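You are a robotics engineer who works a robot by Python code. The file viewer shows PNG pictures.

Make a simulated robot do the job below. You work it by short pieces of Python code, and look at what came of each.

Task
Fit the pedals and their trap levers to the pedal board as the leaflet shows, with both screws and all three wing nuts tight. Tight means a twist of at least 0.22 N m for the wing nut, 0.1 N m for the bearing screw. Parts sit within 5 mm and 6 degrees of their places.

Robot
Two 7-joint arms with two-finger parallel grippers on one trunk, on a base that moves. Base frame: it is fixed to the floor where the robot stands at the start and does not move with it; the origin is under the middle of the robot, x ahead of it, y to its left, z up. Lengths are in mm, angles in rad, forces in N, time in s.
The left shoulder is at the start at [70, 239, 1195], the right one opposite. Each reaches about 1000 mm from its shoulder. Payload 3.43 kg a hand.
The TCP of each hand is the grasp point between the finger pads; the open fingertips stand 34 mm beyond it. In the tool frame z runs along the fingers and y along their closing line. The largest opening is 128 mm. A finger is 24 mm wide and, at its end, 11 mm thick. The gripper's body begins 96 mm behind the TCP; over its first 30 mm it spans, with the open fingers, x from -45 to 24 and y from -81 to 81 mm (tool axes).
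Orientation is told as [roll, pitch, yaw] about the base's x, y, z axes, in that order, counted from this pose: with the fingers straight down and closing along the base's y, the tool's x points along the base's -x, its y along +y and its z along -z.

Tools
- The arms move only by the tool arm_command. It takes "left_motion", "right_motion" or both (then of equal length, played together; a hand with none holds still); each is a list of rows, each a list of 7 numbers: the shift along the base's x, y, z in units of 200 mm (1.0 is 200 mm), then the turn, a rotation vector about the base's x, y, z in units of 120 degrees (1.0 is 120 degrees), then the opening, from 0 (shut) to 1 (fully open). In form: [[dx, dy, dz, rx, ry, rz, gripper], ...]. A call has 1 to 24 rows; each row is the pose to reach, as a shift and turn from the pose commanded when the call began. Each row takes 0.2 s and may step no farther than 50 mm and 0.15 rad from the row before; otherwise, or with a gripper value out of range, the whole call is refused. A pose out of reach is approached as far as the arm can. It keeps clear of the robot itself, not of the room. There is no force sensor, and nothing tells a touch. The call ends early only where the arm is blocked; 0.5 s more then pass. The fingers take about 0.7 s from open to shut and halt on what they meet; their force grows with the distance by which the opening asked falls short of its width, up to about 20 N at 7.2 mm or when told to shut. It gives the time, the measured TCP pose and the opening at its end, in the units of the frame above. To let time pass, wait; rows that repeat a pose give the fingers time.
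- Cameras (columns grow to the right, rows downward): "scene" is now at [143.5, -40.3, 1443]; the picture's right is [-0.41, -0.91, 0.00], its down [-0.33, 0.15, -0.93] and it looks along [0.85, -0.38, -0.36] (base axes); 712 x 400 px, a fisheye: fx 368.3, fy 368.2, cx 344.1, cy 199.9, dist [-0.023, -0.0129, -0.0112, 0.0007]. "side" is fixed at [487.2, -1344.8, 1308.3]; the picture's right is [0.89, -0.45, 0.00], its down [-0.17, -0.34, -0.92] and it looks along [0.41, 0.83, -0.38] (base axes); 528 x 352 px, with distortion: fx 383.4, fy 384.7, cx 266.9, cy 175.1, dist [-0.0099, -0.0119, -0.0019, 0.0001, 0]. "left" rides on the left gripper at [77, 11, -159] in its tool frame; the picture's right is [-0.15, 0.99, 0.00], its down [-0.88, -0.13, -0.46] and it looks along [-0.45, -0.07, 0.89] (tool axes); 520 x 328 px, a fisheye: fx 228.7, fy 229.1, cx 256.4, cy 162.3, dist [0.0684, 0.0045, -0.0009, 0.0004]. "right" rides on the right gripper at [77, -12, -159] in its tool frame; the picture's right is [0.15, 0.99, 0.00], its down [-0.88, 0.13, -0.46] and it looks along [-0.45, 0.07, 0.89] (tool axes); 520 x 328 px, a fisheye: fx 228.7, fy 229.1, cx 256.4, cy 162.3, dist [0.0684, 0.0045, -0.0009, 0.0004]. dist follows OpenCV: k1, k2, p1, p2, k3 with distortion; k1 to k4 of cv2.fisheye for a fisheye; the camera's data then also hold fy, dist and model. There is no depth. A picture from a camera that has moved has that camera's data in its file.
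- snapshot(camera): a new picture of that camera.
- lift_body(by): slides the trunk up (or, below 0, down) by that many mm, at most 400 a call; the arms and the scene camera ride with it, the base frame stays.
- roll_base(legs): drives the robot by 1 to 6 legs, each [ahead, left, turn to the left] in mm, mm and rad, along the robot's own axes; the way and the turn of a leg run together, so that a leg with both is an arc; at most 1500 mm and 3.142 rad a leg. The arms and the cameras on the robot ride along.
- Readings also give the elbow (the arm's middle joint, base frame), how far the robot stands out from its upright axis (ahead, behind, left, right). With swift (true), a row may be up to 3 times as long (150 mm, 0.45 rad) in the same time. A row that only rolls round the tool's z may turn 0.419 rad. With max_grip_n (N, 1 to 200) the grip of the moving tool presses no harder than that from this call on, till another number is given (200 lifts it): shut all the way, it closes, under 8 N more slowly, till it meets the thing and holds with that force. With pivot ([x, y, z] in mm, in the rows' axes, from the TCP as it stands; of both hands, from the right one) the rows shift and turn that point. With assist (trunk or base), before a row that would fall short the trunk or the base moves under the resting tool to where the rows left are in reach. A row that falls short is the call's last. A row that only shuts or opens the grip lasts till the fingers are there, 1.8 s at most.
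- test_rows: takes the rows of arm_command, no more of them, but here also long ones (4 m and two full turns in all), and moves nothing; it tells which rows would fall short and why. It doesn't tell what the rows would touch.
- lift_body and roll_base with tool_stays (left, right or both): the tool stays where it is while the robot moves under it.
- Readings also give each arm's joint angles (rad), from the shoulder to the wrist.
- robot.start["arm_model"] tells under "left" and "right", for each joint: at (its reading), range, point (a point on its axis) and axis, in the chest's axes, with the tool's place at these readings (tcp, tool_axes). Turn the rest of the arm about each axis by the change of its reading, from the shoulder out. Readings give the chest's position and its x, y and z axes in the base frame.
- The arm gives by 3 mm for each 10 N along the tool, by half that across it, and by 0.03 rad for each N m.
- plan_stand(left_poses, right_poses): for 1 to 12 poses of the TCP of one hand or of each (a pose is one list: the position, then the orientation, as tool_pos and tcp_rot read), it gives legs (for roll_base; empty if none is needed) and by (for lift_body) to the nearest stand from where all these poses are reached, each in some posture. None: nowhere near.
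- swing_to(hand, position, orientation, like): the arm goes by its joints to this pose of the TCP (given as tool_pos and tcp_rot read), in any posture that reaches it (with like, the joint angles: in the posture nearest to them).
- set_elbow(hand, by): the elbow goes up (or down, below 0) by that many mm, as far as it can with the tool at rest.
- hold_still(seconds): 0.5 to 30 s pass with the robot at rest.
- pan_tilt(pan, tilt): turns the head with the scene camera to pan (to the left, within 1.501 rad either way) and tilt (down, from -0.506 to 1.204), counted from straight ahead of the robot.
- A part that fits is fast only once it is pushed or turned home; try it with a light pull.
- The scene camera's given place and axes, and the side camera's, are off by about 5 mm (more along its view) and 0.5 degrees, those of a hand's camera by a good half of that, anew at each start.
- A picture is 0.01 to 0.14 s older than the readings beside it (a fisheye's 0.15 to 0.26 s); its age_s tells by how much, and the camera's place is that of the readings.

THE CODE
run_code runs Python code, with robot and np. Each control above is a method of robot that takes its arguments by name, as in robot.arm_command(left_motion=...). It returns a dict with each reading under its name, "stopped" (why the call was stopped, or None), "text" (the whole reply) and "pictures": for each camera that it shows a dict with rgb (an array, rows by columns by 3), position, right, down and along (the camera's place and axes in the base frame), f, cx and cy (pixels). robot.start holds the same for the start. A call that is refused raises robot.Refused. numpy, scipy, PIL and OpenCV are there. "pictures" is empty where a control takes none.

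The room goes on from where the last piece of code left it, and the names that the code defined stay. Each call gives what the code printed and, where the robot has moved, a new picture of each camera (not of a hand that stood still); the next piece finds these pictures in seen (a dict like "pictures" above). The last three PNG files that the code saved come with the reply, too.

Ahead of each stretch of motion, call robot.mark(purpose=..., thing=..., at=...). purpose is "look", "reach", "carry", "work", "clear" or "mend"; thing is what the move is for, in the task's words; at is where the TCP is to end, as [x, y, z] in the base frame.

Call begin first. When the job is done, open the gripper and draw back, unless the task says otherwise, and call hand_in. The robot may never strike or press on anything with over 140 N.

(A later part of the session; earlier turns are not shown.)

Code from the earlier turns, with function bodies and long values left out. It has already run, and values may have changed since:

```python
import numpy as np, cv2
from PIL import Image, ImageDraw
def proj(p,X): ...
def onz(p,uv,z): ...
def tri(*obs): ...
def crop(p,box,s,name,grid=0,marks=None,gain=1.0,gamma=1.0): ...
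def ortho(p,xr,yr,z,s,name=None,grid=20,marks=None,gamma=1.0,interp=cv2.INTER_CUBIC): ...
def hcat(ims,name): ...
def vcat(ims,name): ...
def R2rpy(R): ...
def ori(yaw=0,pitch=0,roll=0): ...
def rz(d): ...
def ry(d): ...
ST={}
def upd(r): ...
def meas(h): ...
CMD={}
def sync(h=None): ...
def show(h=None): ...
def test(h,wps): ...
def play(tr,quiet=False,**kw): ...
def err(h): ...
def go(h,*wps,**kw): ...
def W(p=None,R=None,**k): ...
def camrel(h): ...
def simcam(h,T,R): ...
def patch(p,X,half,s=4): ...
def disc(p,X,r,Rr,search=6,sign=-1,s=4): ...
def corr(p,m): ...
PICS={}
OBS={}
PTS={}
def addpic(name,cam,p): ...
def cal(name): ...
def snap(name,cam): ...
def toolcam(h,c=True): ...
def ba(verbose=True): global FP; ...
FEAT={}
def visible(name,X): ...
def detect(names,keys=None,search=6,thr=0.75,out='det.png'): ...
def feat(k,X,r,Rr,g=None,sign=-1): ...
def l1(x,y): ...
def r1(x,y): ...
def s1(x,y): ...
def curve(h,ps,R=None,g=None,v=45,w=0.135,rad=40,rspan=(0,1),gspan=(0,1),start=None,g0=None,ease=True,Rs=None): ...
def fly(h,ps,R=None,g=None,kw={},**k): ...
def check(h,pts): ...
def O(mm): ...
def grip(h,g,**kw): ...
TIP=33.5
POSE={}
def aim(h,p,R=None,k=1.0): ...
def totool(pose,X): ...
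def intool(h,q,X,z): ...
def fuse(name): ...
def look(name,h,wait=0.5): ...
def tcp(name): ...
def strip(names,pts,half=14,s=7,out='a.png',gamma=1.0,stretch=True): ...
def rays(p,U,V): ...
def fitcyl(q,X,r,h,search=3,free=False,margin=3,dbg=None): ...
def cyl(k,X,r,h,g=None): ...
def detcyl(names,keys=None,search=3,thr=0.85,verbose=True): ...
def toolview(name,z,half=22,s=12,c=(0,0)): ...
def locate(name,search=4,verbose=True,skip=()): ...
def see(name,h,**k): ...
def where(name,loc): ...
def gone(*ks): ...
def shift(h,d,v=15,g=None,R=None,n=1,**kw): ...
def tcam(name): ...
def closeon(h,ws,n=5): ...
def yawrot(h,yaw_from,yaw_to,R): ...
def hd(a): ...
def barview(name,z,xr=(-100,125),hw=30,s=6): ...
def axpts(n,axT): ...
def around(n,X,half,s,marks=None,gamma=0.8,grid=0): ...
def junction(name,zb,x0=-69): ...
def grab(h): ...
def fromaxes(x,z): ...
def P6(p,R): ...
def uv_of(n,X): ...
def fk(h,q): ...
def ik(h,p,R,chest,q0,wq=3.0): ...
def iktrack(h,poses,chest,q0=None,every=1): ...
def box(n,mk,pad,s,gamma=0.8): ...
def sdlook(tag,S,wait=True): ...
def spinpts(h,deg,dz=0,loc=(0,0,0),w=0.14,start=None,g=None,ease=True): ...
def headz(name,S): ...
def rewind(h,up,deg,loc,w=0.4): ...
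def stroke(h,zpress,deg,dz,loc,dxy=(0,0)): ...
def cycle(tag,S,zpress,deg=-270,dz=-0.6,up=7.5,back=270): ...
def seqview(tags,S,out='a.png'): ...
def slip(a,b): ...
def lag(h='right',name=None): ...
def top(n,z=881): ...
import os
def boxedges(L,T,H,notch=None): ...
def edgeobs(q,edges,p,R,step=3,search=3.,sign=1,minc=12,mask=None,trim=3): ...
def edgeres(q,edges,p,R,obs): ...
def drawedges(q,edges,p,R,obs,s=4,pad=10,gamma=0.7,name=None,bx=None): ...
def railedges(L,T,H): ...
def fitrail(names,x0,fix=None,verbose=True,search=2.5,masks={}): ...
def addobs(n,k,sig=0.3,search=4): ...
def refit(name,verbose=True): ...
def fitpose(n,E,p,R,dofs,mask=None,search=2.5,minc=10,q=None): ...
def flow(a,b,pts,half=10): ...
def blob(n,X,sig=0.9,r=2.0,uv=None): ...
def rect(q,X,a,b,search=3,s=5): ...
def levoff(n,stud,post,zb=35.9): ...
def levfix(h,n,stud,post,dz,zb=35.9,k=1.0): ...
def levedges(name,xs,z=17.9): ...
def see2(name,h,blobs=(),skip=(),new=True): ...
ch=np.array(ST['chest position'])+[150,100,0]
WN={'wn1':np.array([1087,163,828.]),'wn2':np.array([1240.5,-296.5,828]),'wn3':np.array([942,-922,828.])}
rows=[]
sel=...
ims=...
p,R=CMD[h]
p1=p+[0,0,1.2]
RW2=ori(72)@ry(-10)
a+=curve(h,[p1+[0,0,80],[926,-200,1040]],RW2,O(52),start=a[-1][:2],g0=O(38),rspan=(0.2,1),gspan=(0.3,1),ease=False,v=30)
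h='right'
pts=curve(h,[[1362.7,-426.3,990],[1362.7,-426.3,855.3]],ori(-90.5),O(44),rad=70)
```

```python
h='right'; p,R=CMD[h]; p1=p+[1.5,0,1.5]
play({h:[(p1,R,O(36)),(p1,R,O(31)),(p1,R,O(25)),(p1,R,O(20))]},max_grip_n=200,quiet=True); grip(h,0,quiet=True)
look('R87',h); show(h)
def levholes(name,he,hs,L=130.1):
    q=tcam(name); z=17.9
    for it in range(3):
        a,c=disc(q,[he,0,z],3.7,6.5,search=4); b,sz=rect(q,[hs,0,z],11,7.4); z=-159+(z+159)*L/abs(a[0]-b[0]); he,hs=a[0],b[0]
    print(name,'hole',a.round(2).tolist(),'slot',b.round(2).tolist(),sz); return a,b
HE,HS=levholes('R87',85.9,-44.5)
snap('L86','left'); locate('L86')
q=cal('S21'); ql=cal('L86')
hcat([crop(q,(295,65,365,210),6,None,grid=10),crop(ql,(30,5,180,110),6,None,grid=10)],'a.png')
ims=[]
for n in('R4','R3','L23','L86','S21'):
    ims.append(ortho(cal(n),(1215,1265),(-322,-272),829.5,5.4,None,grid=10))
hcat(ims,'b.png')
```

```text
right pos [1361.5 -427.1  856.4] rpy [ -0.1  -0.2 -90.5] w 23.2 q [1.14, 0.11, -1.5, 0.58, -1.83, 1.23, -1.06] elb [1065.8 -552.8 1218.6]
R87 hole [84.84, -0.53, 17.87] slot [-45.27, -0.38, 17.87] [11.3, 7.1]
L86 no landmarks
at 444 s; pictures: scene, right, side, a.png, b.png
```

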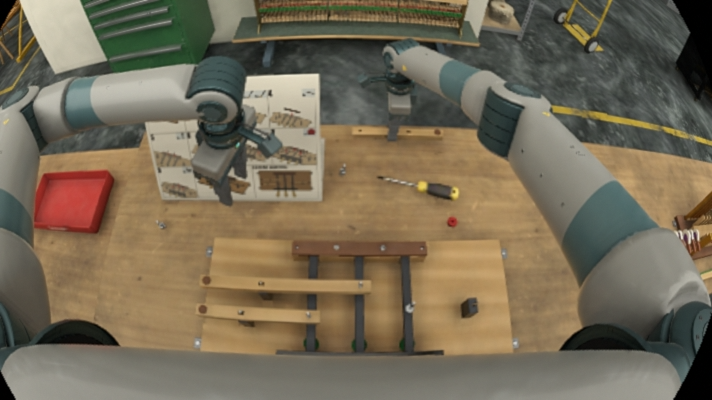

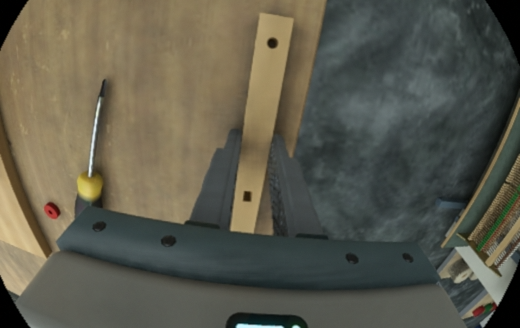

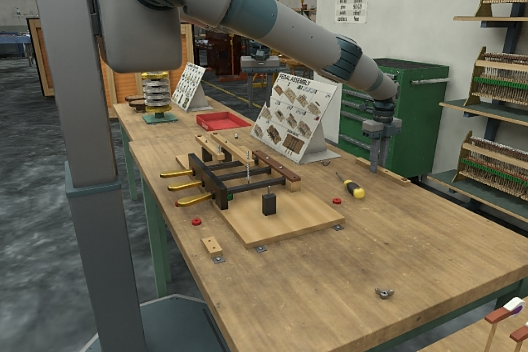

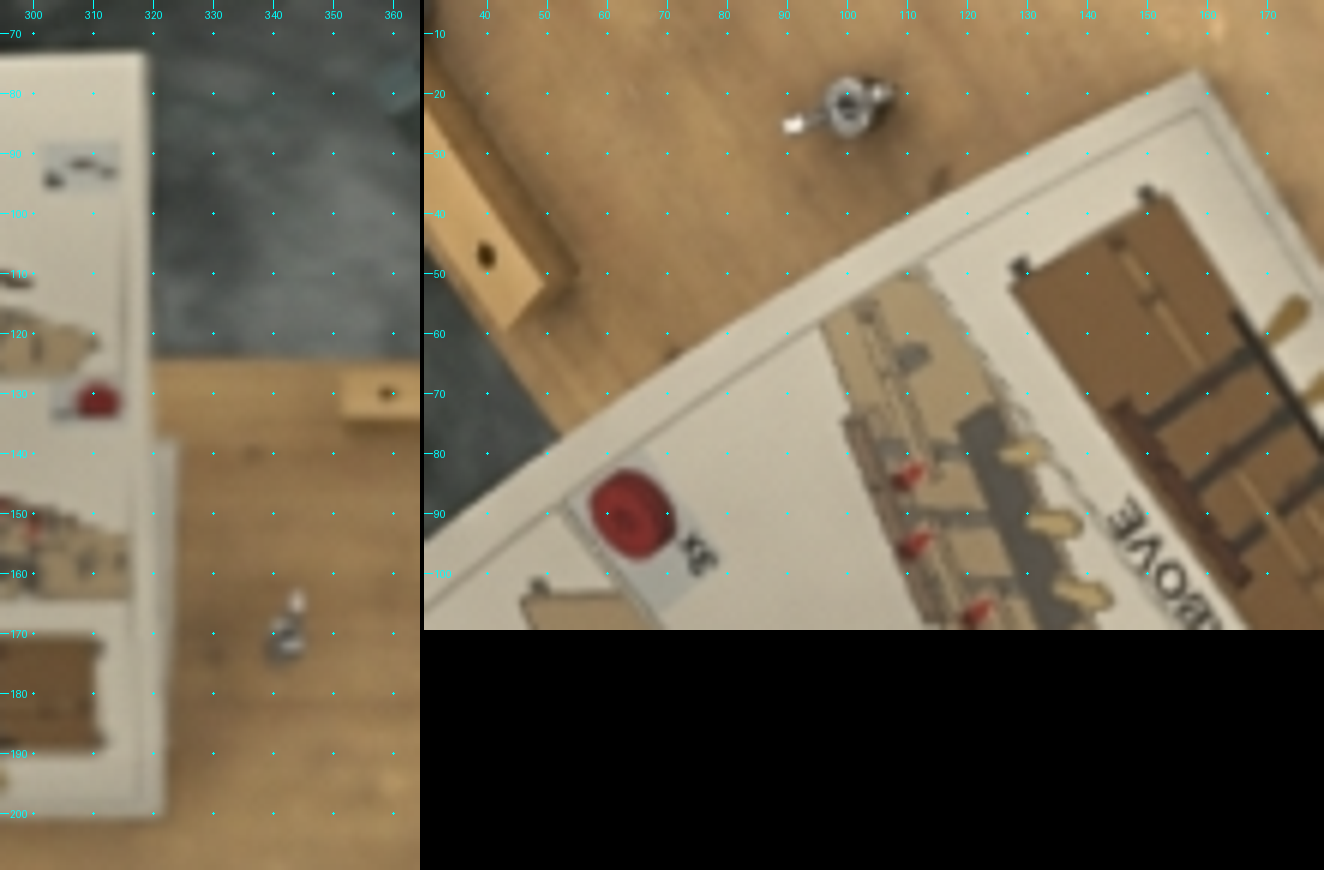

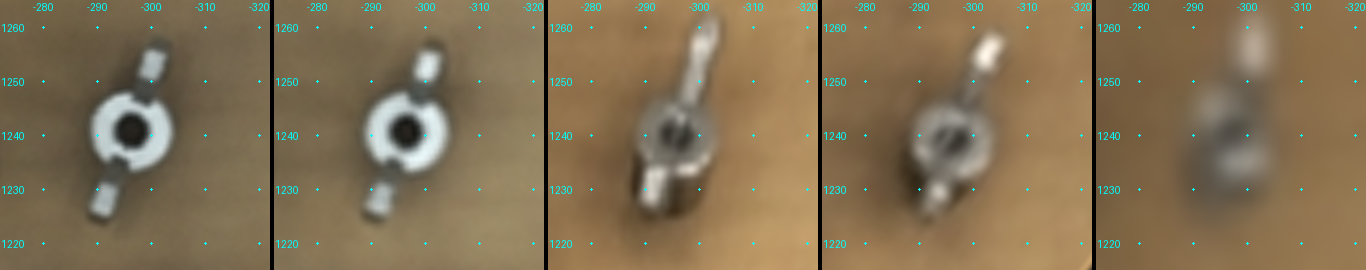

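```python
A,e1=tri((cal('S21'),(322,200.5)),(cal('D64'),(298.0,163.2)),(cal('L86'),(158.3,16))); B,e2=tri((cal('S21'),(319,73.5)),(cal('D64'),(336.5,85.8))); print(A,e1,B,e2)
LEAF=np.array([A+(B-A)*t+[0,y,0] for t in np.linspace(0,1,70) for y in np.arange(0,421,6)]+[[x,A[1]+y,823] for x in np.arange(A[0],1370,5) for y in(0,6,12)])
def handdist(p,R,w,P):
    L=(P-p)@R; out=[]
    for lo,hi in(((-12,-w/2-22,-96),(12,w/2+22,0)),((-12,-w/2-12,0),(12,w/2+12,34)),((-45,-81,-126),(24,81,-96)),((-50,-70,-170),(50,70,-126)),((-50,-50,-290),(50,50,-170)),((40,-40,-200),(105,40,-135))):
        d=np.linalg.norm(np.maximum(0,np.maximum(np.array(lo)-L,L-np.array(hi))),axis=1); out.append(d.min())
    return np.array(out)
RW2=ori(70.7)@ry(-10); C2=np.array([1240.7,-296.3,831.7])
TW2=C2-RW2[:,2]*(TIP-7.0); print(TW2,'lowest finger corner',(TW2+RW2@[12,0,TIP])[2],(TW2+RW2@[-12,0,TIP])[2])
lp=curve('left',[[1140,-305,1010],TW2-RW2[:,2]*90,TW2-RW2[:,2]*22],RW2,O(50),rad=50)
print('leaflet clearance by part, path',np.min([handdist(p,R,52,LEAF) for p,R,g in lp],0),'at grasp',handdist(TW2,RW2,50,LEAF))
rp=curve('right',[[1362,-427,990],[1200,-520,1020],[1030,-560,1030]],None,None,rad=60)
check('left',lp+[(TW2,RW2,O(50))]); check('right',rp)
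```

```text
[1156.8 -249.4  824.3] [0.3 0.2 0.9] [1305.  -249.6 1085.5] [0.4 0.3]
[1239.2 -300.6  857.8] lowest finger corner 822.7225675969114 826.8901238609177
leaflet clearance by part, path [ 28.5  34.   26.3  32.1  47.6 119.6] at grasp [ 29.   22.6  18.5  24.4  39.9 111.8]
12 rows: every row is in reach
13 rows: every row is in reach
at 444 s; pictures: scene, side
```

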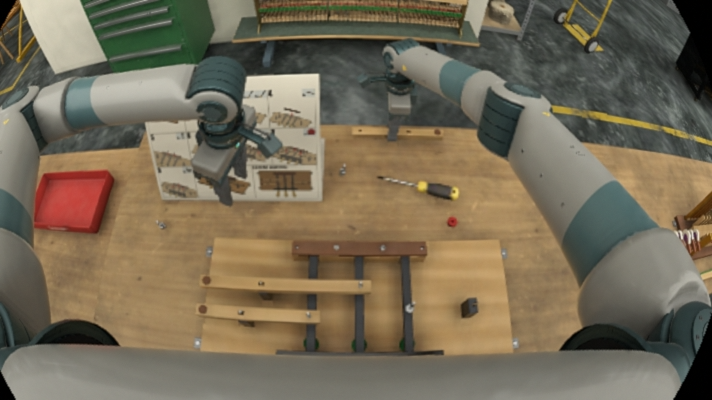

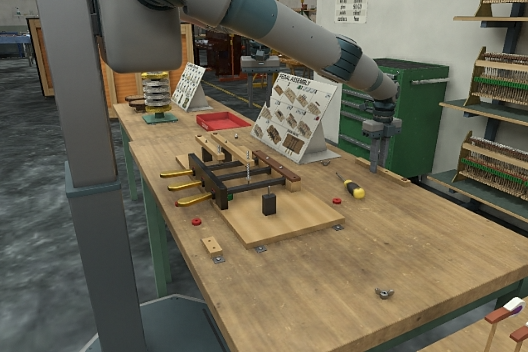

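```python
rp=curve('right',[[1362,-427,980],[1200,-570,1020],[1030,-625,1030]],None,None,rad=60)
if check('right',rp):
    robot.mark(purpose='carry',thing='trap lever (short, right)',at=[884,-513,925.5])
    play({'right':rp})
    robot.mark(purpose='reach',thing='wing nut (far one)',at=list(TW2))
    play({'left':lp}); look('L87','left'); locate('L87')
    q=cal('L87'); X,c=disc(q,[1240.7,-296.3,829.5],3.0,6.3,search=6); print(X,c)
    T,R=tcp('L87'); print(T,np.degrees(R2rpy(R)))
    hcat([ortho(q,(1210,1270),(-326,-266),829.5,9,None,grid=10,marks=[X]),crop(q,(190,70,330,190),4.5,None)],'a.png')
```

```text
13 rows: every row is in reach
right pos [1027.3 -626.5 1028.5] rpy [ -0.1  -0.2 -90.5] w 23.2 q [1.15, 1.16, -1.48, 2.31, -1.9, 1.47, -0.4] elb [ 860.1 -918.4 1309.6]
   meas-cmd [-2.7 -1.5 -1.5] deg [-0.17, 0.06, -0.03]
left pos [1237.4 -305.   880.7] rpy [ -0.3 -10.1  70.9] w 50.4 q [1.17, 0.08, -1.7, 1.19, 1.12, -1.42, 2.45] elb [1068.7  -54.9 1218.6]
   meas-cmd [-0.5 -0.8  1.2] deg [0.04, -0.31, 0.12]
L87 no landmarks
[1240.7 -297.2  829.5] 0.8075076341629028
[1237.4 -304.7  880. ] [ -0.2 -10.1  70.9]
at 452 s; pictures: scene, right, left, side, a.png
```

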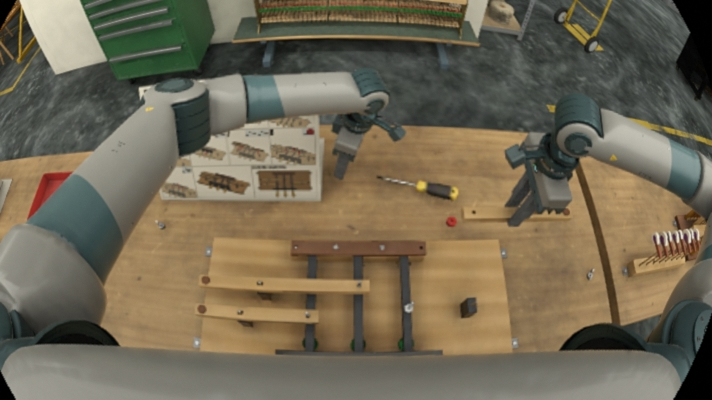

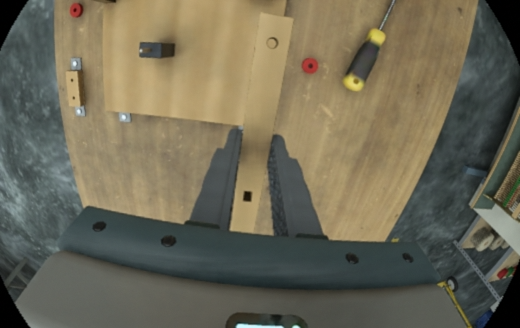

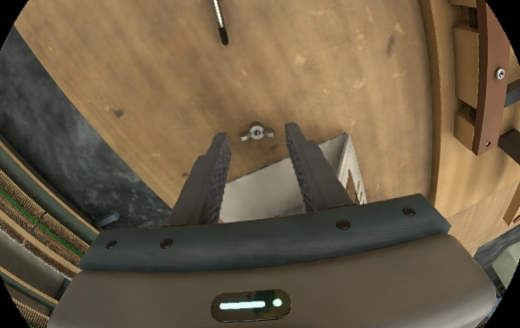

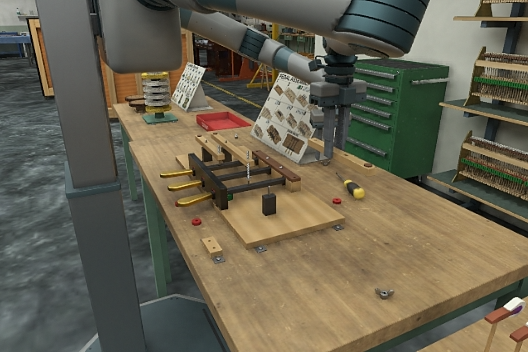

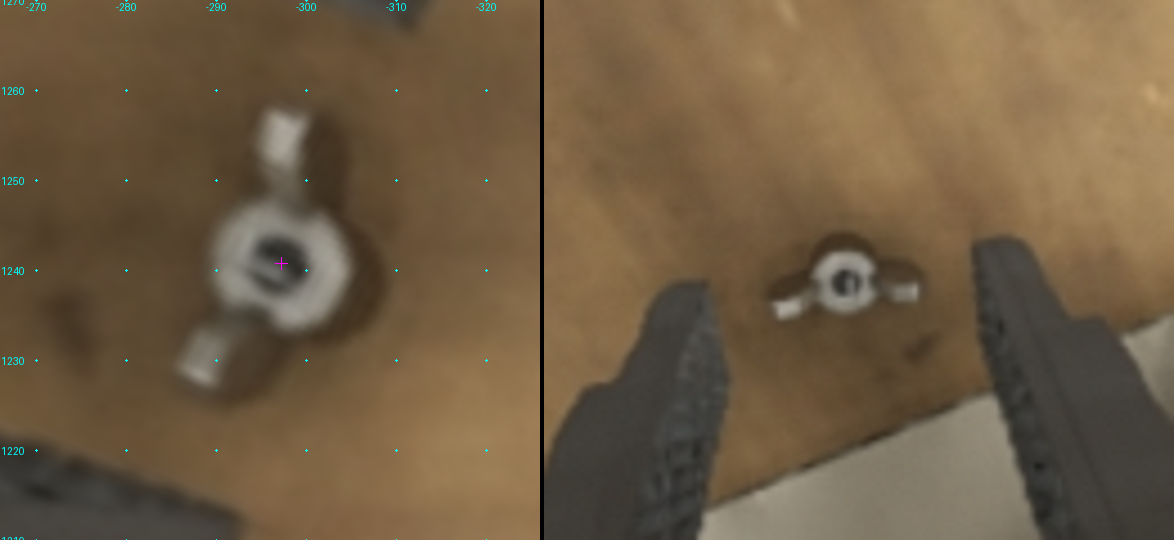

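```python
h='left'
Cn=np.array([1240.6,-296.9,830.8]); T,R=tcp('L87'); tgt=Cn-R[:,2]*(TIP-7.0); d=tgt-T; print(d)
go(h,W(None,rz(-0.8)@CMD[h][1],d=d,v=9,g=O(44))); look('L88',h)
q=cal('L88'); X,c=disc(q,[1240.7,-296.3,829.0],3.0,6.3,search=6); T,R=tcp('L88'); loc=R.T@(X-T); print(X,c,'in tool',loc)
if abs(loc[1])<1.5 and abs(loc[0])<4:
    closeon(h,(40,37,34,31,29,29,29),n=200); look('L89',h); show(h)
    hcat([crop(PICS[n][1],(215,105,300,190),7,None) for n in('L88','L89')],'a.png')
```

```text
[  1.5   3.5 -23.1]
left pos [1238.8 -301.9  856.7] rpy [  0.1 -10.4  69.8] w 43.5 q [1.14, 0.07, -1.71, 1.14, 1.11, -1.38, 2.4] elb [1062.9  -59.9 1207.4]
   meas-cmd [-0.7 -1.1  0.3] deg [0.39, -0.02, -0.09]
[1240.5 -297.7  829. ] 0.8072976469993591 in tool [-0.  -0.9 28.4]
left pos [1238.8 -301.9  856.4] rpy [ -0.2 -10.2  69.8] w 35.0 q [1.14, 0.07, -1.7, 1.15, 1.1, -1.38, 2.41] elb [1063.4  -60.4 1207.5]
at 456 s; pictures: scene, left, side, a.png
```

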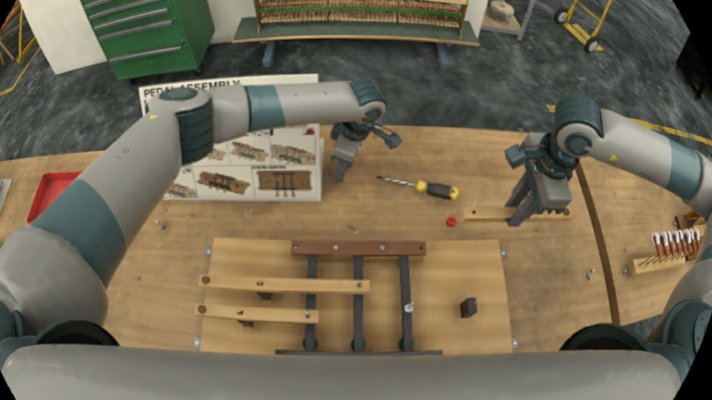

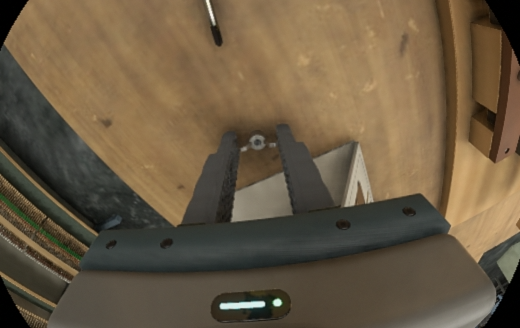

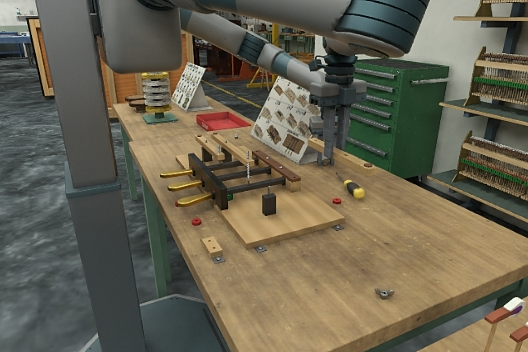

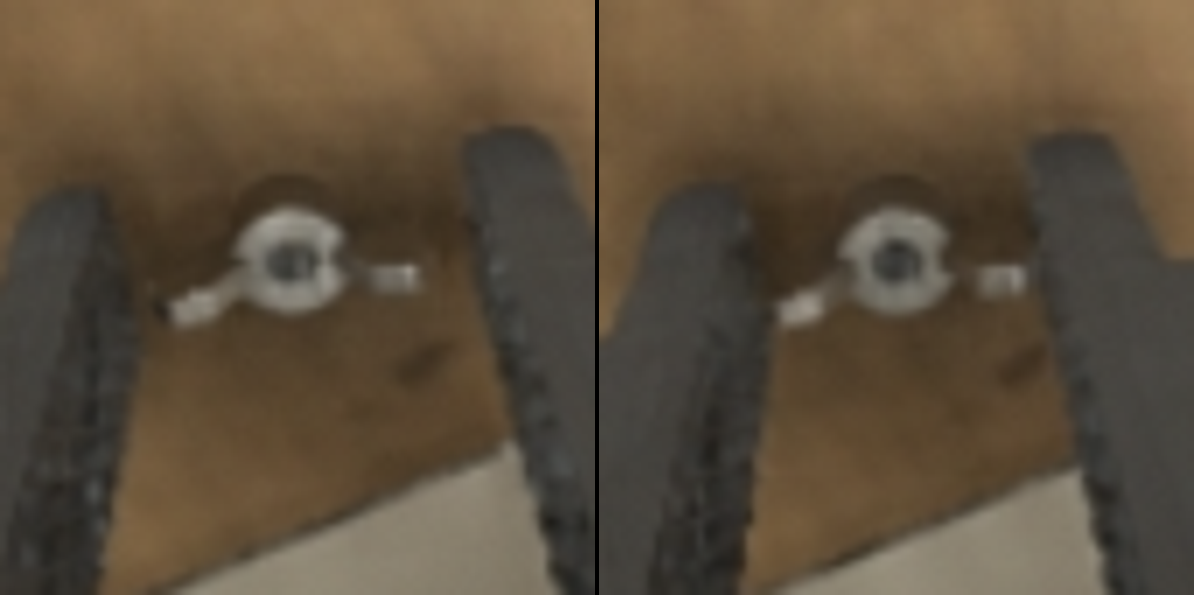

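```python
h='left'; NUTREF=dict(pic='L89',pose=tcp('L89'))
p,R=CMD[h]
lp=curve(h,[p-R[:,2]*100,[1130,-305,1010],[1030,170,1030]],None,None,rad=50)
print('leaflet clearance',np.min([handdist(p_,R_,36,LEAF) for p_,R_,g in lp],0))
if check(h,lp):
    robot.mark(purpose='carry',thing='wing nut (far one)',at=[890,70,1030])
    play({h:lp})
    robot.mark(purpose='carry',thing='trap lever (short, right)',at=[884,-513,925.5])
    upd(robot.roll_base(legs=[[-145,-105,0]])); sync(); show(); print(ST['chest position'],ST['stopped'])
    h='right'; Rt=ori(-90.2); T=np.r_[PTS['uR'][:2],0]-Rt@(HE*[1,1,0]); T[2]=933.3+35.9+6; print(T)
    pts=curve(h,[[T[0],T[1],1012],T],Rt,rad=40)
    if check(h,pts):
        play({h:pts}); see2('R88',h,blobs=('uM',),skip=('tR',))
        HE2,HS2=levholes('R88',HE[0],HS[0]); _=levfix(h,'R88','uR','tR',0)
        q=cal('R88'); crop(q,(120,0,440,240),3.5,'a.png',marks=proj(q,[PTS[k] for k in('uL','uM','uR','tR')]))
        snap('L90','left'); hcat([crop(PICS[n][1],(215,105,300,190),7,None) for n in('L89','L90')],'b.png')
```

```text
leaflet clearance [ 32.9  37.8  27.   33.1  48.8 120.3]
17 rows: every row is in reach
left pos [1028.5  169.2 1031.5] rpy [  0.  -10.2  70.2] w 35.0 q [1.32, 1.39, -1.69, 2.23, 1.15, -1.4, 2.13] elb [ 777.5  356.3 1359.7]
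   meas-cmd [-1.5 -0.8  1.5] deg [0.19, -0.07, 0.34]
left pos [ 886.    63.  1031.3] rpy [ 0.1 -9.8 70. ] w 35.0 q [1.32, 1.39, -1.69, 2.22, 1.16, -1.4, 2.12] elb [ 635.8  252.9 1357.9]
right pos [ 882.2 -728.9 1028.6] rpy [  0.   -0.1 -90.7] w 23.2 q [1.18, 1.16, -1.5, 2.31, -1.89, 1.46, -0.4] elb [  715.2 -1021.4  1313.4]
[464.2, -401.9, 1388.6] None
[ 884.5 -513.2  975.2]
8 rows: every row is in reach
right pos [ 883.5 -514.6  974.4] rpy [ -0.1   0.2 -90.4] w 23.2 q [1.1, 0.59, -1.56, 2.2, -2.04, 1.59, 0.04] elb [ 862.6 -855.4 1218.2]
   meas-cmd [-1.  -1.4 -0.8] deg [0.17, 0.11, -0.16]
R88 marks {'r2': 0.2, 'r3': 0.1, 'kR': 0.3, 'uM': 3.5}
   tcp [ 885.  -515.6  974.1] rpy [-0.18, 0.15, -90.37]
R88 hole [85.96, -0.75, 15.98] slot [-43.88, -0.36, 15.98] [11.2, 7.1]
R88 hole-stud [0.72, -2.38, 5.2] slot-pin [0.39, -2.52, 22.92]
   fix [-0.5, 2.38, 0.0] yaw 0.15
at 466 s; pictures: scene, right, left, side, a.png, b.png
```

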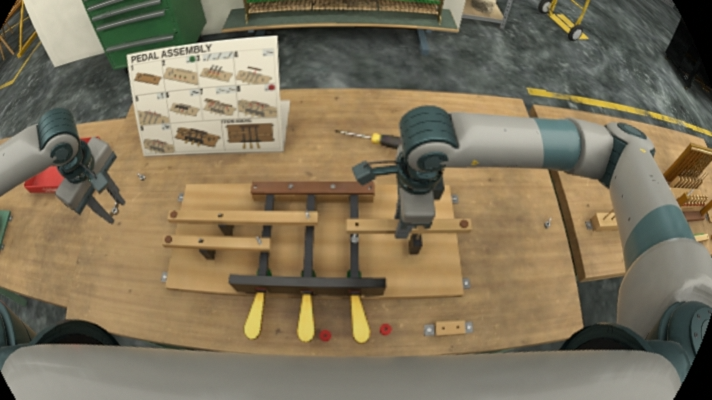

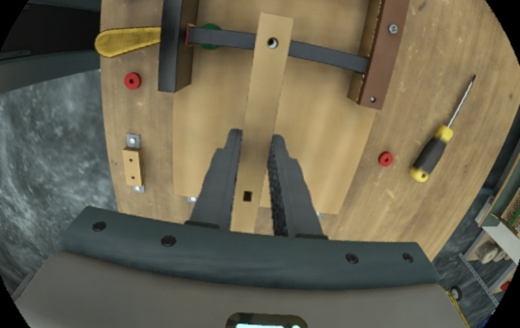

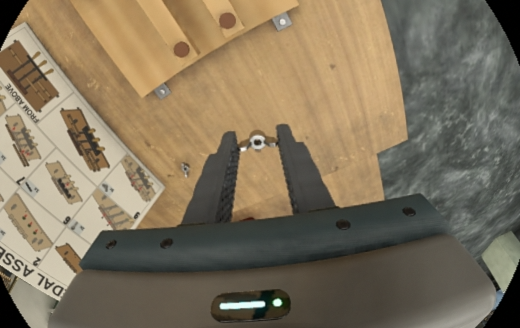

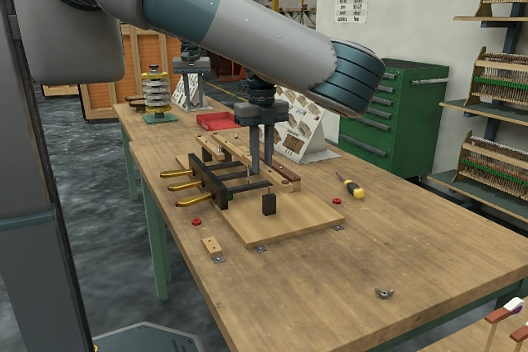

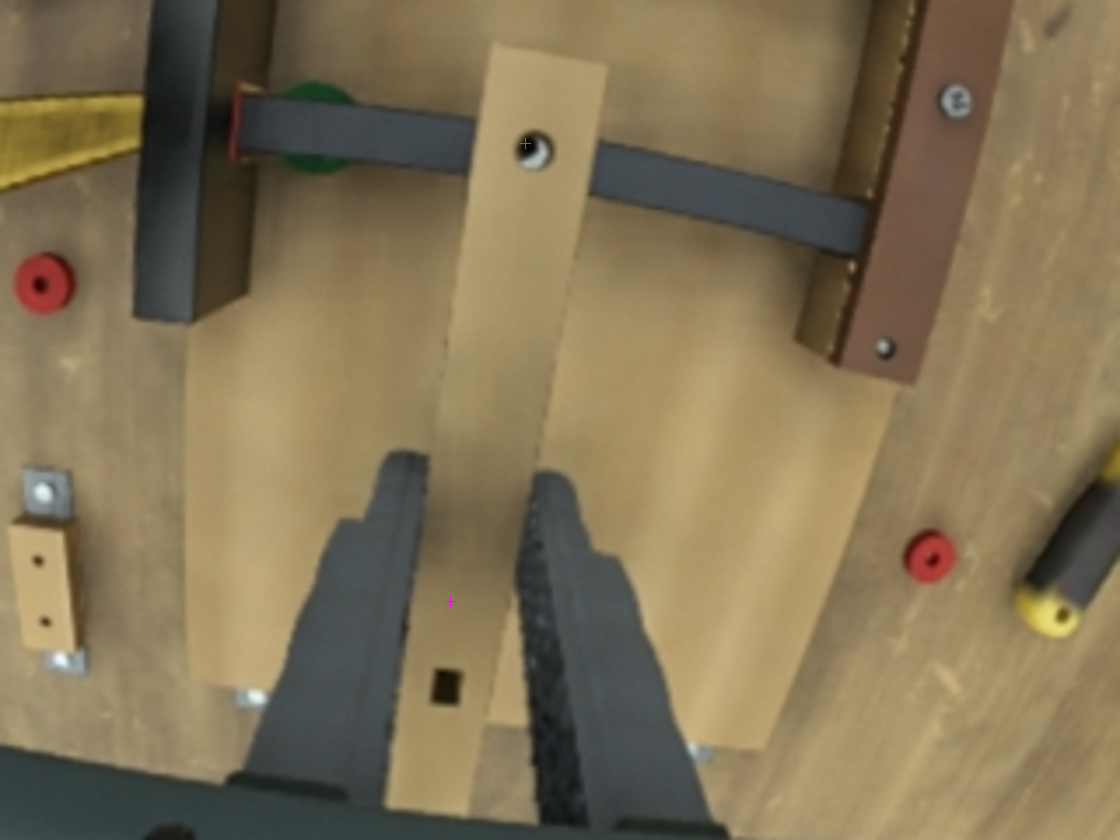

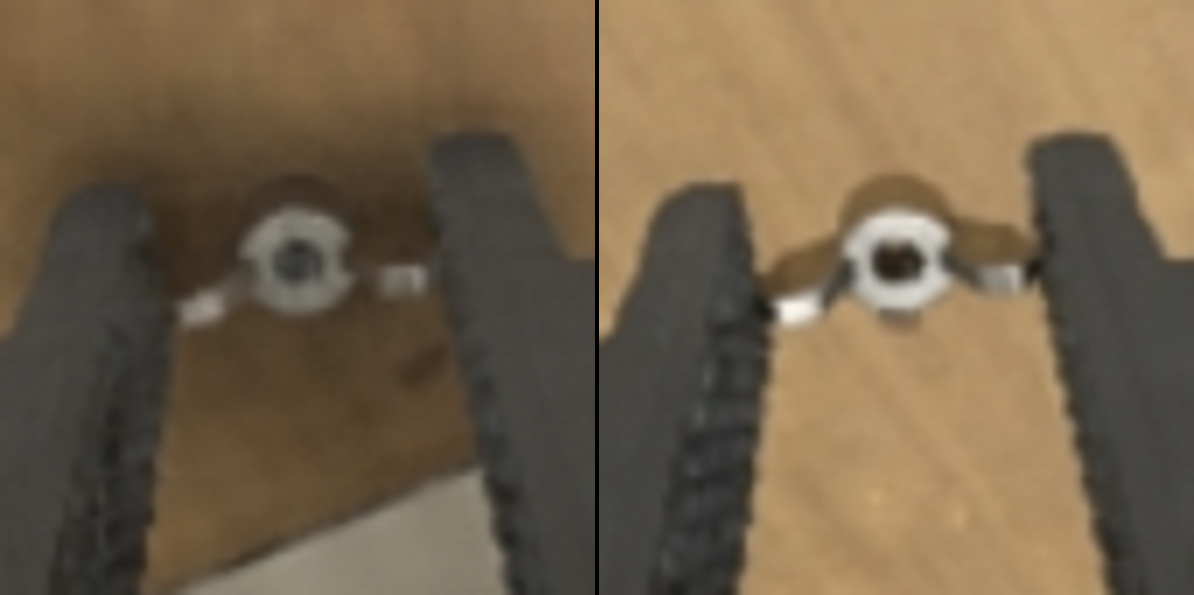

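```python
OBS.pop(('R88','uM')); refit('R88'); print(rect(tcam('R88'),HS,11,7.4),HS)
h='right'; d,R=levfix(h,'R88','uR','tR',-2.5)
go(h,W(None,R,d=d,v=3)); see2('R89',h,skip=('tR',)); d,R=levfix(h,'R89','uR','tR',-1.5,k=0.7)
a,b=levoff('R89','uR','tR')
t=np.linspace(0,6.283,9)[:-1]; mk=[PTS['uR']]+[where('R89',[HE[0]+3.7*np.cos(x),HE[1]+3.7*np.sin(x),35.9]) for x in t]
ims=[around('R89',PTS['uR'],12,20,marks=mk),around('R89',PTS['uR'],12,20)]
if np.hypot(*(a-PTS['uR'])[:2])<1.0:
    go(h,W(None,R,d=d,v=3),W(None,None,d=[0,0,-11.5],v=3)); see2('R90',h,skip=('tR',)); _=levfix(h,'R90','uR','tR',0)
    print(rect(tcam('R90'),HS,11,7.4)); ims.append(around('R90',PTS['uR'],12,20))
hcat(ims,'a.png')
```

```text
R88 marks {'r2': 0.1, 'r3': 0.1, 'kR': 0.1}
   tcp [ 884.7 -515.6  974.2] rpy [-0.15, 0.14, -90.35]
(array([-45.2,  -0.3,  17.9]), [11.3, 7.2]) [-45.3  -0.4  17.9]
R88 hole-stud [0.38, -2.31, 5.32] slot-pin [0.1, -2.45, 23.04]
   fix [-0.2, 2.31, -2.5] yaw 0.12
right pos [ 882.9 -513.1  972.3] rpy [ -0.1   0.2 -90.4] w 23.2 q [1.09, 0.58, -1.56, 2.2, -2.05, 1.59, 0.04] elb [ 864.6 -850.9 1216.4]
   meas-cmd [-1.4 -2.3 -0.4] deg [0.17, 0.11, -0.28]
R89 marks {'r2': 0.0, 'r3': 0.1, 'kR': 0.1}
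   tcp [ 884.  -512.9  971.7] rpy [-0.17, 0.17, -90.33]
R89 hole-stud [-0.4, 0.36, 2.81] slot-pin [-0.64, 0.22, 20.47]
   fix [0.39, -0.25, -1.5] yaw 0.11
R89 hole-stud [-0.4, 0.36, 2.81] slot-pin [-0.64, 0.22, 20.47]
right pos [ 884.8 -513.3  959.4] rpy [ -0.1   0.2 -90.4] w 23.2 q [1.07, 0.58, -1.57, 2.18, -2.07, 1.57, 0.03] elb [ 859.9 -854.  1210.3]
   meas-cmd [ 0.1 -2.2 -0.3] deg [0.17, 0.11, -0.35]
R90 marks {'r2': 0.1, 'r3': 0.2, 'kR': 0.0}
   tcp [ 885.  -513.   958.9] rpy [-0.14, 0.15, -90.37]
R90 hole-stud [0.7, 0.22, -9.96] slot-pin [0.37, 0.08, 7.76]
   fix [-0.48, -0.22, 0.0] yaw 0.15
(array([-45.3,  -0.2,  17.9]), [11.4, 7.4])
at 470 s; pictures: scene, right, side, a.png
```

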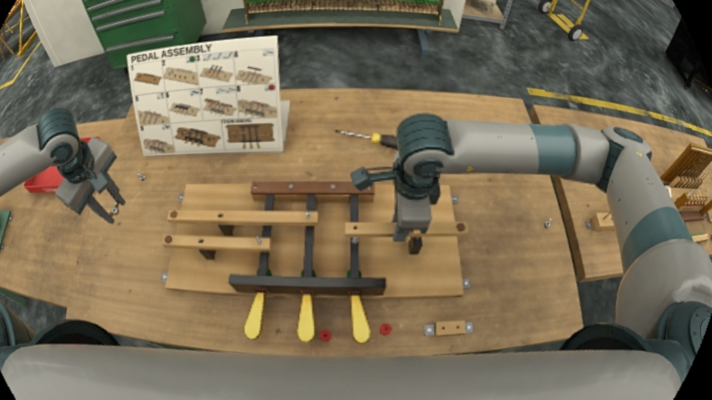

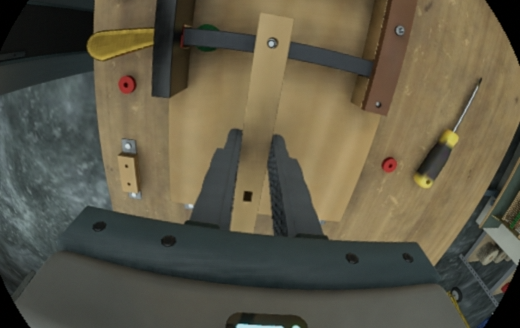

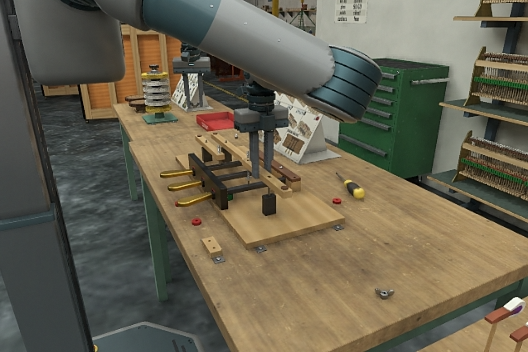

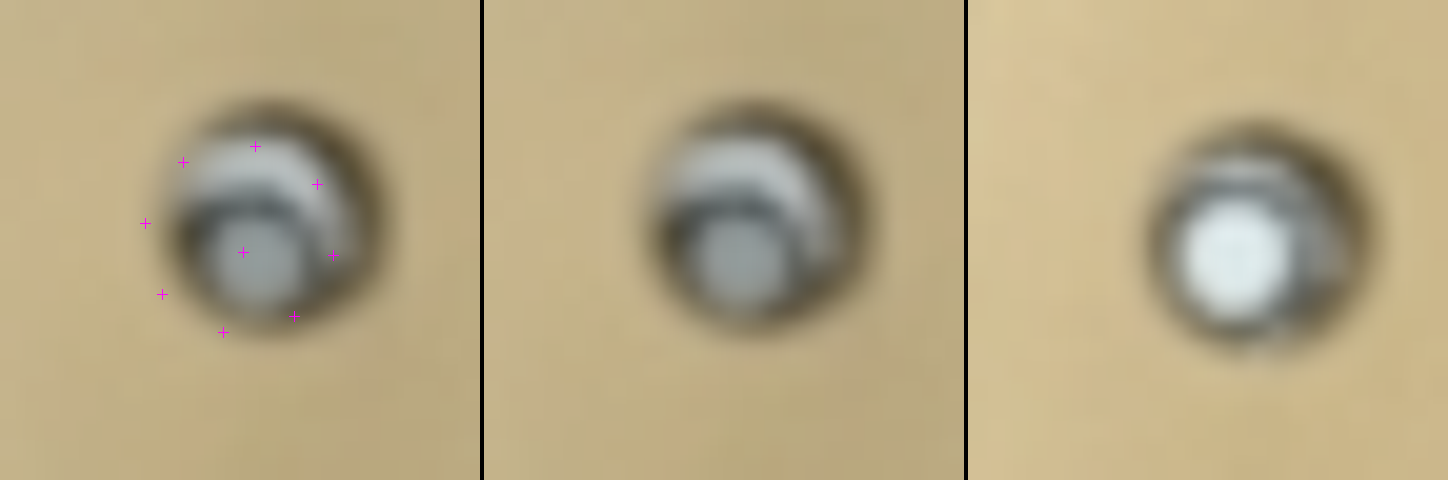

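```python
h='right'
go(h,W(None,None,d=[-0.2,0,-14],v=4)); see2('R91',h,skip=('tR',)); a,b=levoff('R91','uR','tR')
lagz=meas(h)[0][2]-CMD[h][0][2]; s,sz=rect(tcam('R91'),HS,11,7.4); print(s,sz)
if lagz<2.0 and abs(s[0]-HS[0])<0.7:
    go(h,W(None,None,d=[0,0,889.4-b[2]-1.0],v=5)); see2('R92',h,skip=('tR',)); a,b=levoff('R92','uR','tR')
    snap('D75','side'); locate('D75',skip=('tR',)); snap('S22','scene'); locate('S22',skip=('tR',))
    hcat([around('D75',[884,-520,895],45,8),crop(cal('R92'),(215,10,315,220),3.4,None)],'a.png')
    ortho(cal('S22'),(660,760),(-530,-300),828,5,'b.png',grid=10,marks=[PTS['r1'],PTS['r2']])
```

```text
right pos [ 884.5 -510.5  945. ] rpy [ -0.1   0.2 -90.4] w 23.2 q [1.07, 0.58, -1.6, 2.16, -2.09, 1.55, 0.02] elb [ 861.6 -850.4 1205.1]
   meas-cmd [ 0.   0.6 -0.7] deg [0.17, 0.11, -0.35]
R91 marks {'r2': 0.1, 'r3': 0.2, 'kR': 0.2}
   tcp [ 884.6 -512.6  945.1] rpy [-0.17, 0.12, -90.34]
R91 hole-stud [0.22, 0.6, -23.85] slot-pin [-0.05, 0.46, -6.07]
[-45.2  -0.2  17.9] [11.2, 7.3]
right pos [ 884.3 -512.6  926.9] rpy [ -0.1   0.1 -90.4] w 23.2 q [1.04, 0.58, -1.62, 2.13, -2.13, 1.52, 0.01] elb [ 853.5 -847.8 1196.8]
   meas-cmd [-0.2 -1.5  1.9] deg [0.11, 0.11, -0.35]
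R92 marks {'r2': 0.1, 'r3': 0.1}
   tcp [ 884.7 -512.5  925.6] rpy [-0.17, 0.09, -90.35]
R92 hole-stud [0.31, 0.72, -43.33] slot-pin [0.01, 0.58, -25.49]
D75 marks {'r2': 0.1, 'r3': 0.1}
S22 marks {'r1': 0.2, 'r2': 0.2, 'knot': 0.3, 'kL': 0.3, 'kR': 0.5}
at 473 s; pictures: scene, right, side, a.png, b.png
```

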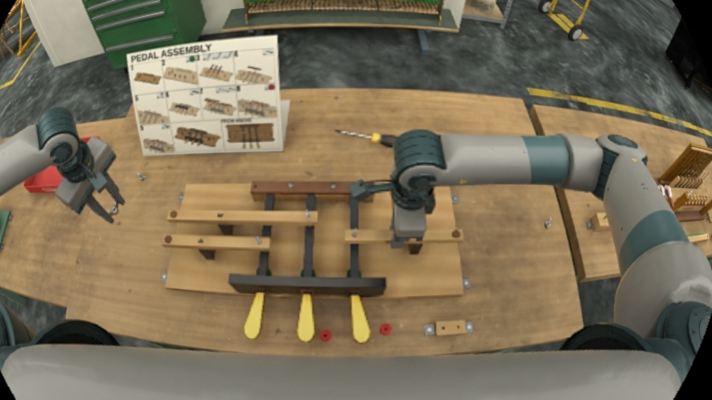

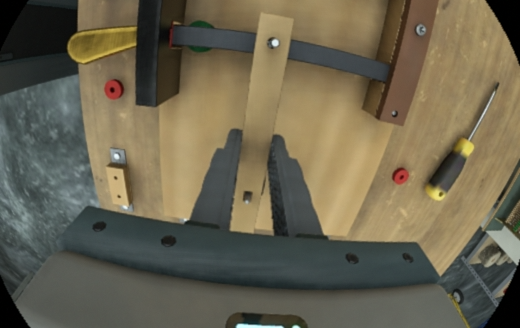

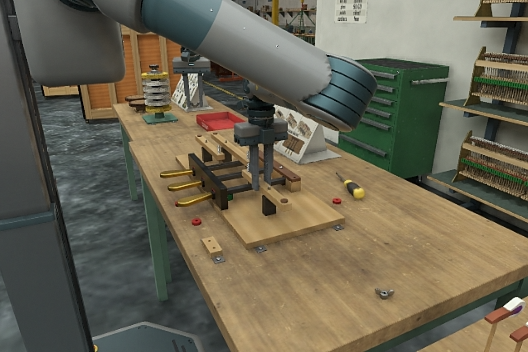

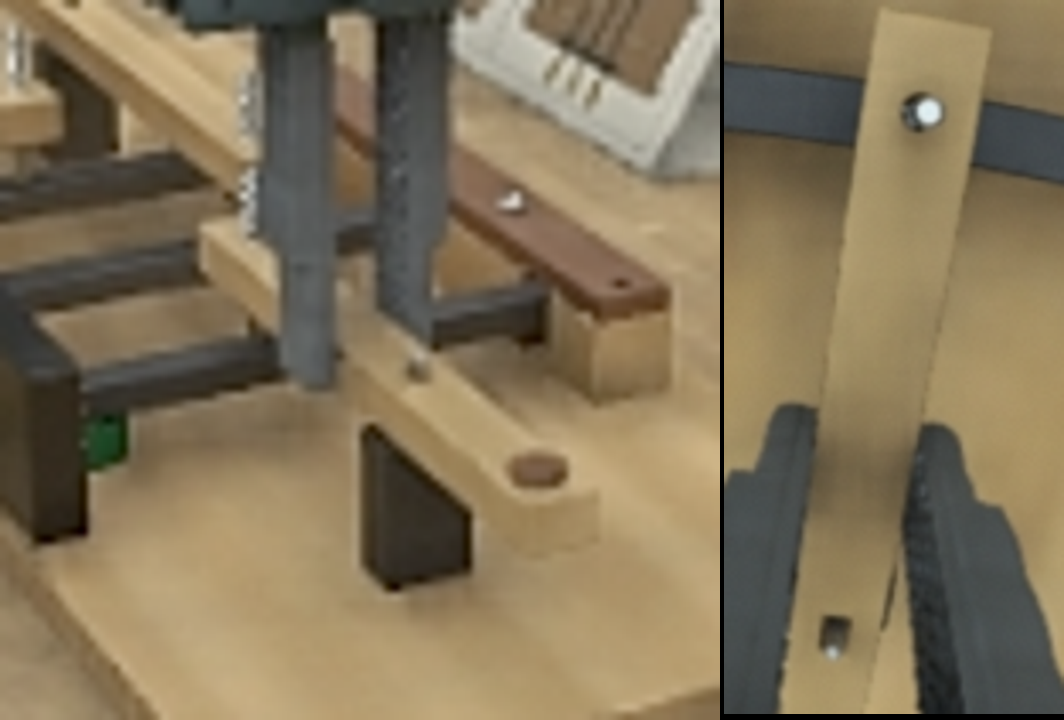

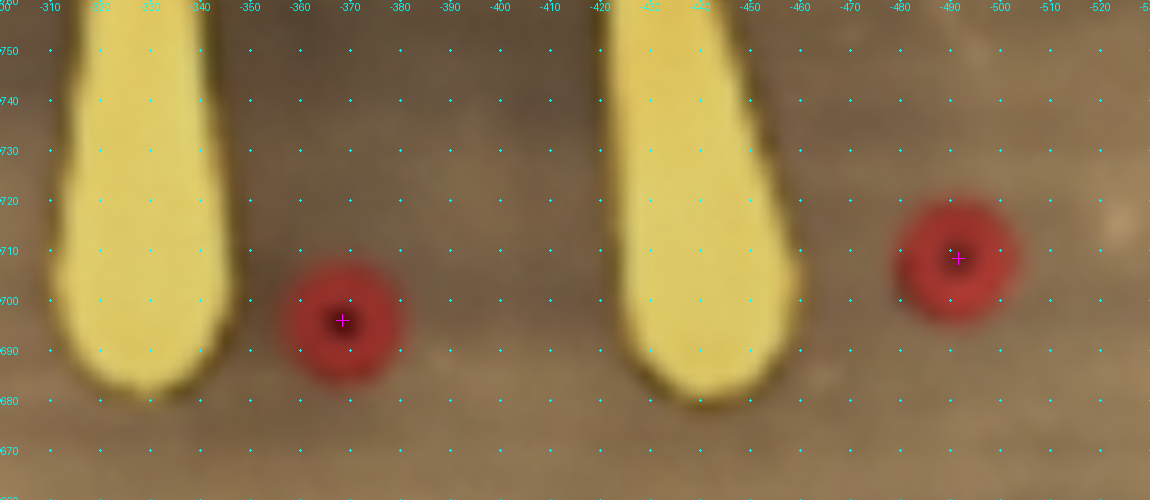

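```python
for k,names in(('uR',['R90','R91','R92']),('uM',['L83','L84','L85']),('uL',['L81','L82','L83','L84','L85'])):
    for n in names:
        Y,c=disc(cal(n),PTS[k],2.2,3.2,search=3,sign=1); print(k,n,(Y-PTS[k])[:2].round(2).tolist(),round(c,2),(onz(cal(n),blob(n,PTS[k],1.5,2.5),PTS[k][2])-PTS[k])[:2].round(2).tolist())
h='right'; gone('tR')
robot.mark(purpose='clear',thing='trap lever (short, right)',at=[884,-513,970])
p,R=CMD[h]; p1=p+[0,0,1]
play({h:[(p1,R,O(18)),(p1,R,O(28)),(p1,R,O(37)),(p1,R,O(40)),(p1+[0,0,15],R,O(40)),(p1+[0,0,40],R,O(40))]},quiet=True)
robot.mark(purpose='reach',thing='red felt',at=[1101.7,-555.6,855])
fly(h,[p1+[0,0,62],[1101.7,-555.6,965],[1101.7,-555.6,855]],ori(-90),O(40),rad=50)
see2('R93',h); q=cal('R93'); T,R=tcp('R93'); print(R.T@(PTS['r3']-T))
toolview('R93',27,s=12).save('a.png')
```

```text
uR R90 [0.54, -0.03] 0.96 [0.48, 0.0]
uR R91 [0.5, -0.05] 0.98 [0.38, -0.04]
uR R92 [0.52, -0.13] 0.98 [0.51, -0.13]
uM L83 [-0.16, 0.23] 0.98 [-0.18, 0.3]
uM L84 [0.03, 0.17] 0.99 [0.02, 0.14]
uM L85 [0.09, 0.21] 0.98 [0.09, 0.17]
uL L81 [-0.25, 0.22] 0.95 [-0.46, 0.35]
uL L82 [-0.34, 0.09] 0.95 [-0.42, 0.19]
uL L83 [-0.4, 0.09] 0.95 [-0.4, 0.14]
uL L84 [-0.27, -0.07] 0.96 [-0.29, -0.01]
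uL L85 [-0.25, 0.08] 0.95 [-0.12, 0.09]
right pos [1101.2 -555.3  855.8] rpy [  0.3  -0.2 -90.2] w 40.4 q [1.08, 0.44, -1.54, 1.33, -1.98, 1.29, -0.63] elb [ 880.4 -795.6 1194.9]
   meas-cmd [-0.5  0.3  0.8] deg [-0.17, -0.29, -0.18]
R93 marks {'r3': 0.1}
   tcp [1101.4 -556.   856.2] rpy [0.17, -0.1, -90.18]
[ 0.4  0.2 28.4]
at 479 s; pictures: scene, right, side, a.png
```

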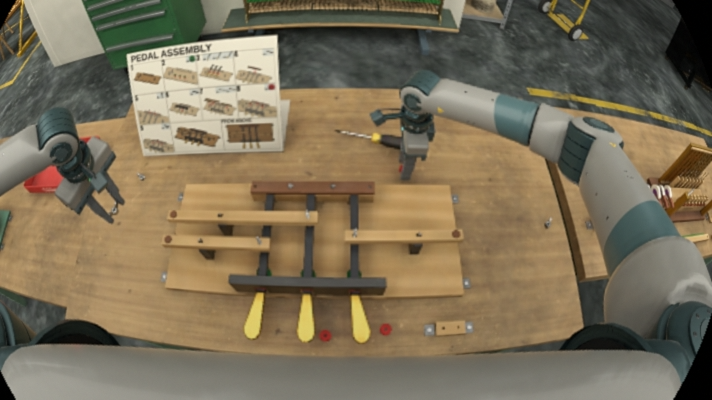

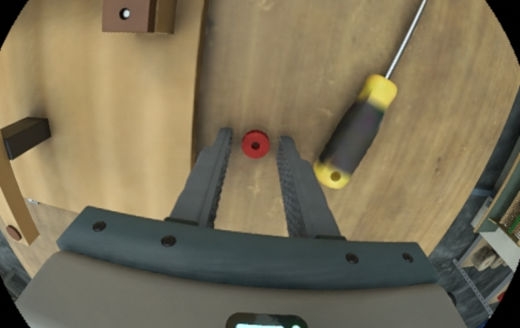

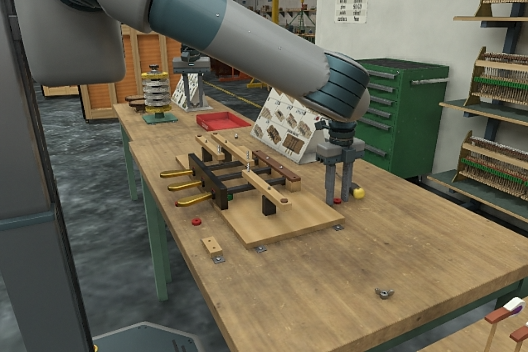

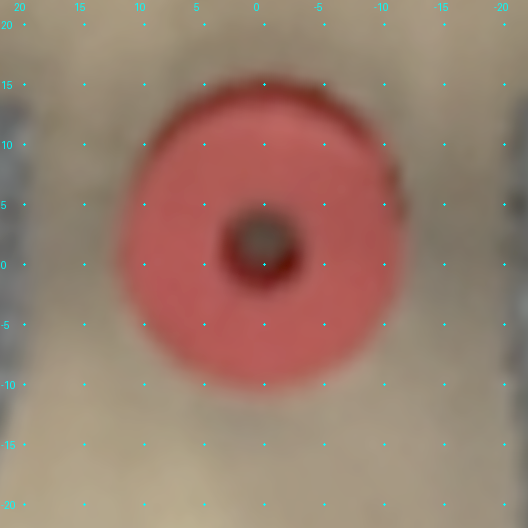

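```python
PTS['uR']+=[0.45,-0.05,0]; PTS['uM']+=[0,0.15,0]; PTS['uL']+=[-0.15,0.05,0]
for k in('uL','uM','uR'): feat(k,PTS[k],2.2,3.2,sign=1); FEAT.pop(k)
def feltloc(name,z):
    q=tcam(name); P=patch(q,np.array([0,0,z]),16,6); red=(P[...,0]-0.5*(P[...,1]+P[...,2]))/(P.sum(2)+30)
    X,c=disc(q,[0,0,z],3.4,8,search=4); return X,c
def pickfelt(h,key,n0,n1,dz):
    p,R=CMD[h]; T,Rm=tcp(n0); loc=Rm.T@(PTS[key]-T); p1=p+Rm@[0,loc[1],0]+[0,0,dz]
    play({h:[(p1,R,O(w)) for w in(33,29,25,22,22,22)]},max_grip_n=5,quiet=True); gone(key); look(n1,h); show(h)
    z=0.5*(POSE[n1][0][2]+tcp(n1)[0][2])-PTS[key][2]; X,c=feltloc(n1,z); print('felt top in tool',X.round(2).tolist(),round(c,2),'z by reading/camera',POSE[n1][0][2]-PTS[key][2],tcp(n1)[0][2]-PTS[key][2]); return X
h='right'; FL=pickfelt(h,'r3','R93','R94',-1.0)
def studview(n,key,loc,th):
    X=PTS[key]; b=where(n,loc+np.array([0,0,th])); print(n,'bottom-stud',(b-X).round(2).tolist()); return b-X
Rt=ori(-90); T=PTS['uM']-Rt@(FL+[0,0,8.1])+[0,0,5]; print(T)
pts=curve(h,[[1101.7,-555.6,975],[T[0]+10,T[1]-15,1005],T],Rt,rad=50)
if check(h,pts):
    robot.mark(purpose='carry',thing='red felt',at=[T[0],T[1],943])
    play({h:pts}); see2('R95',h,blobs=('uL','uR')); print(feltloc('R95',FL[2])); studview('R95','uM',FL,8.1)
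    q=cal('R95'); crop(q,(130,0,420,240),4,'a.png',marks=proj(q,[PTS[k] for k in('uL','uM','uR','kL','kR')]))
```

```text
right pos [1100.5 -556.5  854.4] rpy [ -0.2   0.1 -90.1] w 23.5 q [1.07, 0.44, -1.54, 1.32, -1.97, 1.29, -0.64] elb [ 882.9 -799.1 1196.7]
felt top in tool [0.25, -0.31, 26.45] 0.92 z by reading/camera 26.52879409027844 26.37027459405533
[ 925.5 -332.4  972.7]
11 rows: every row is in reach
right pos [ 924.7 -333.5  972.8] rpy [ -0.2   0.1 -90.1] w 23.5 q [1.15, 0.15, -1.58, 1.81, -1.99, 1.6, 0.09] elb [ 918.7 -673.8 1210.7]
   meas-cmd [-0.8 -1.1  0.1] deg [0.11, 0.17, -0.07]
R95 marks {'r1': 0.3, 'r2': 0.1, 'kL': 0.2, 'kR': 0.3, 'uL': 0.3, 'uR': 3.0}
   tcp [ 925.7 -333.3  972.4] rpy [-0.18, 0.06, -90.12]
(array([-2.6, -0.5, 26.4]), 0.4090828001499176)
R95 bottom-stud [0.06, -0.83, 4.61]
at 485 s; pictures: scene, right, side, a.png
```

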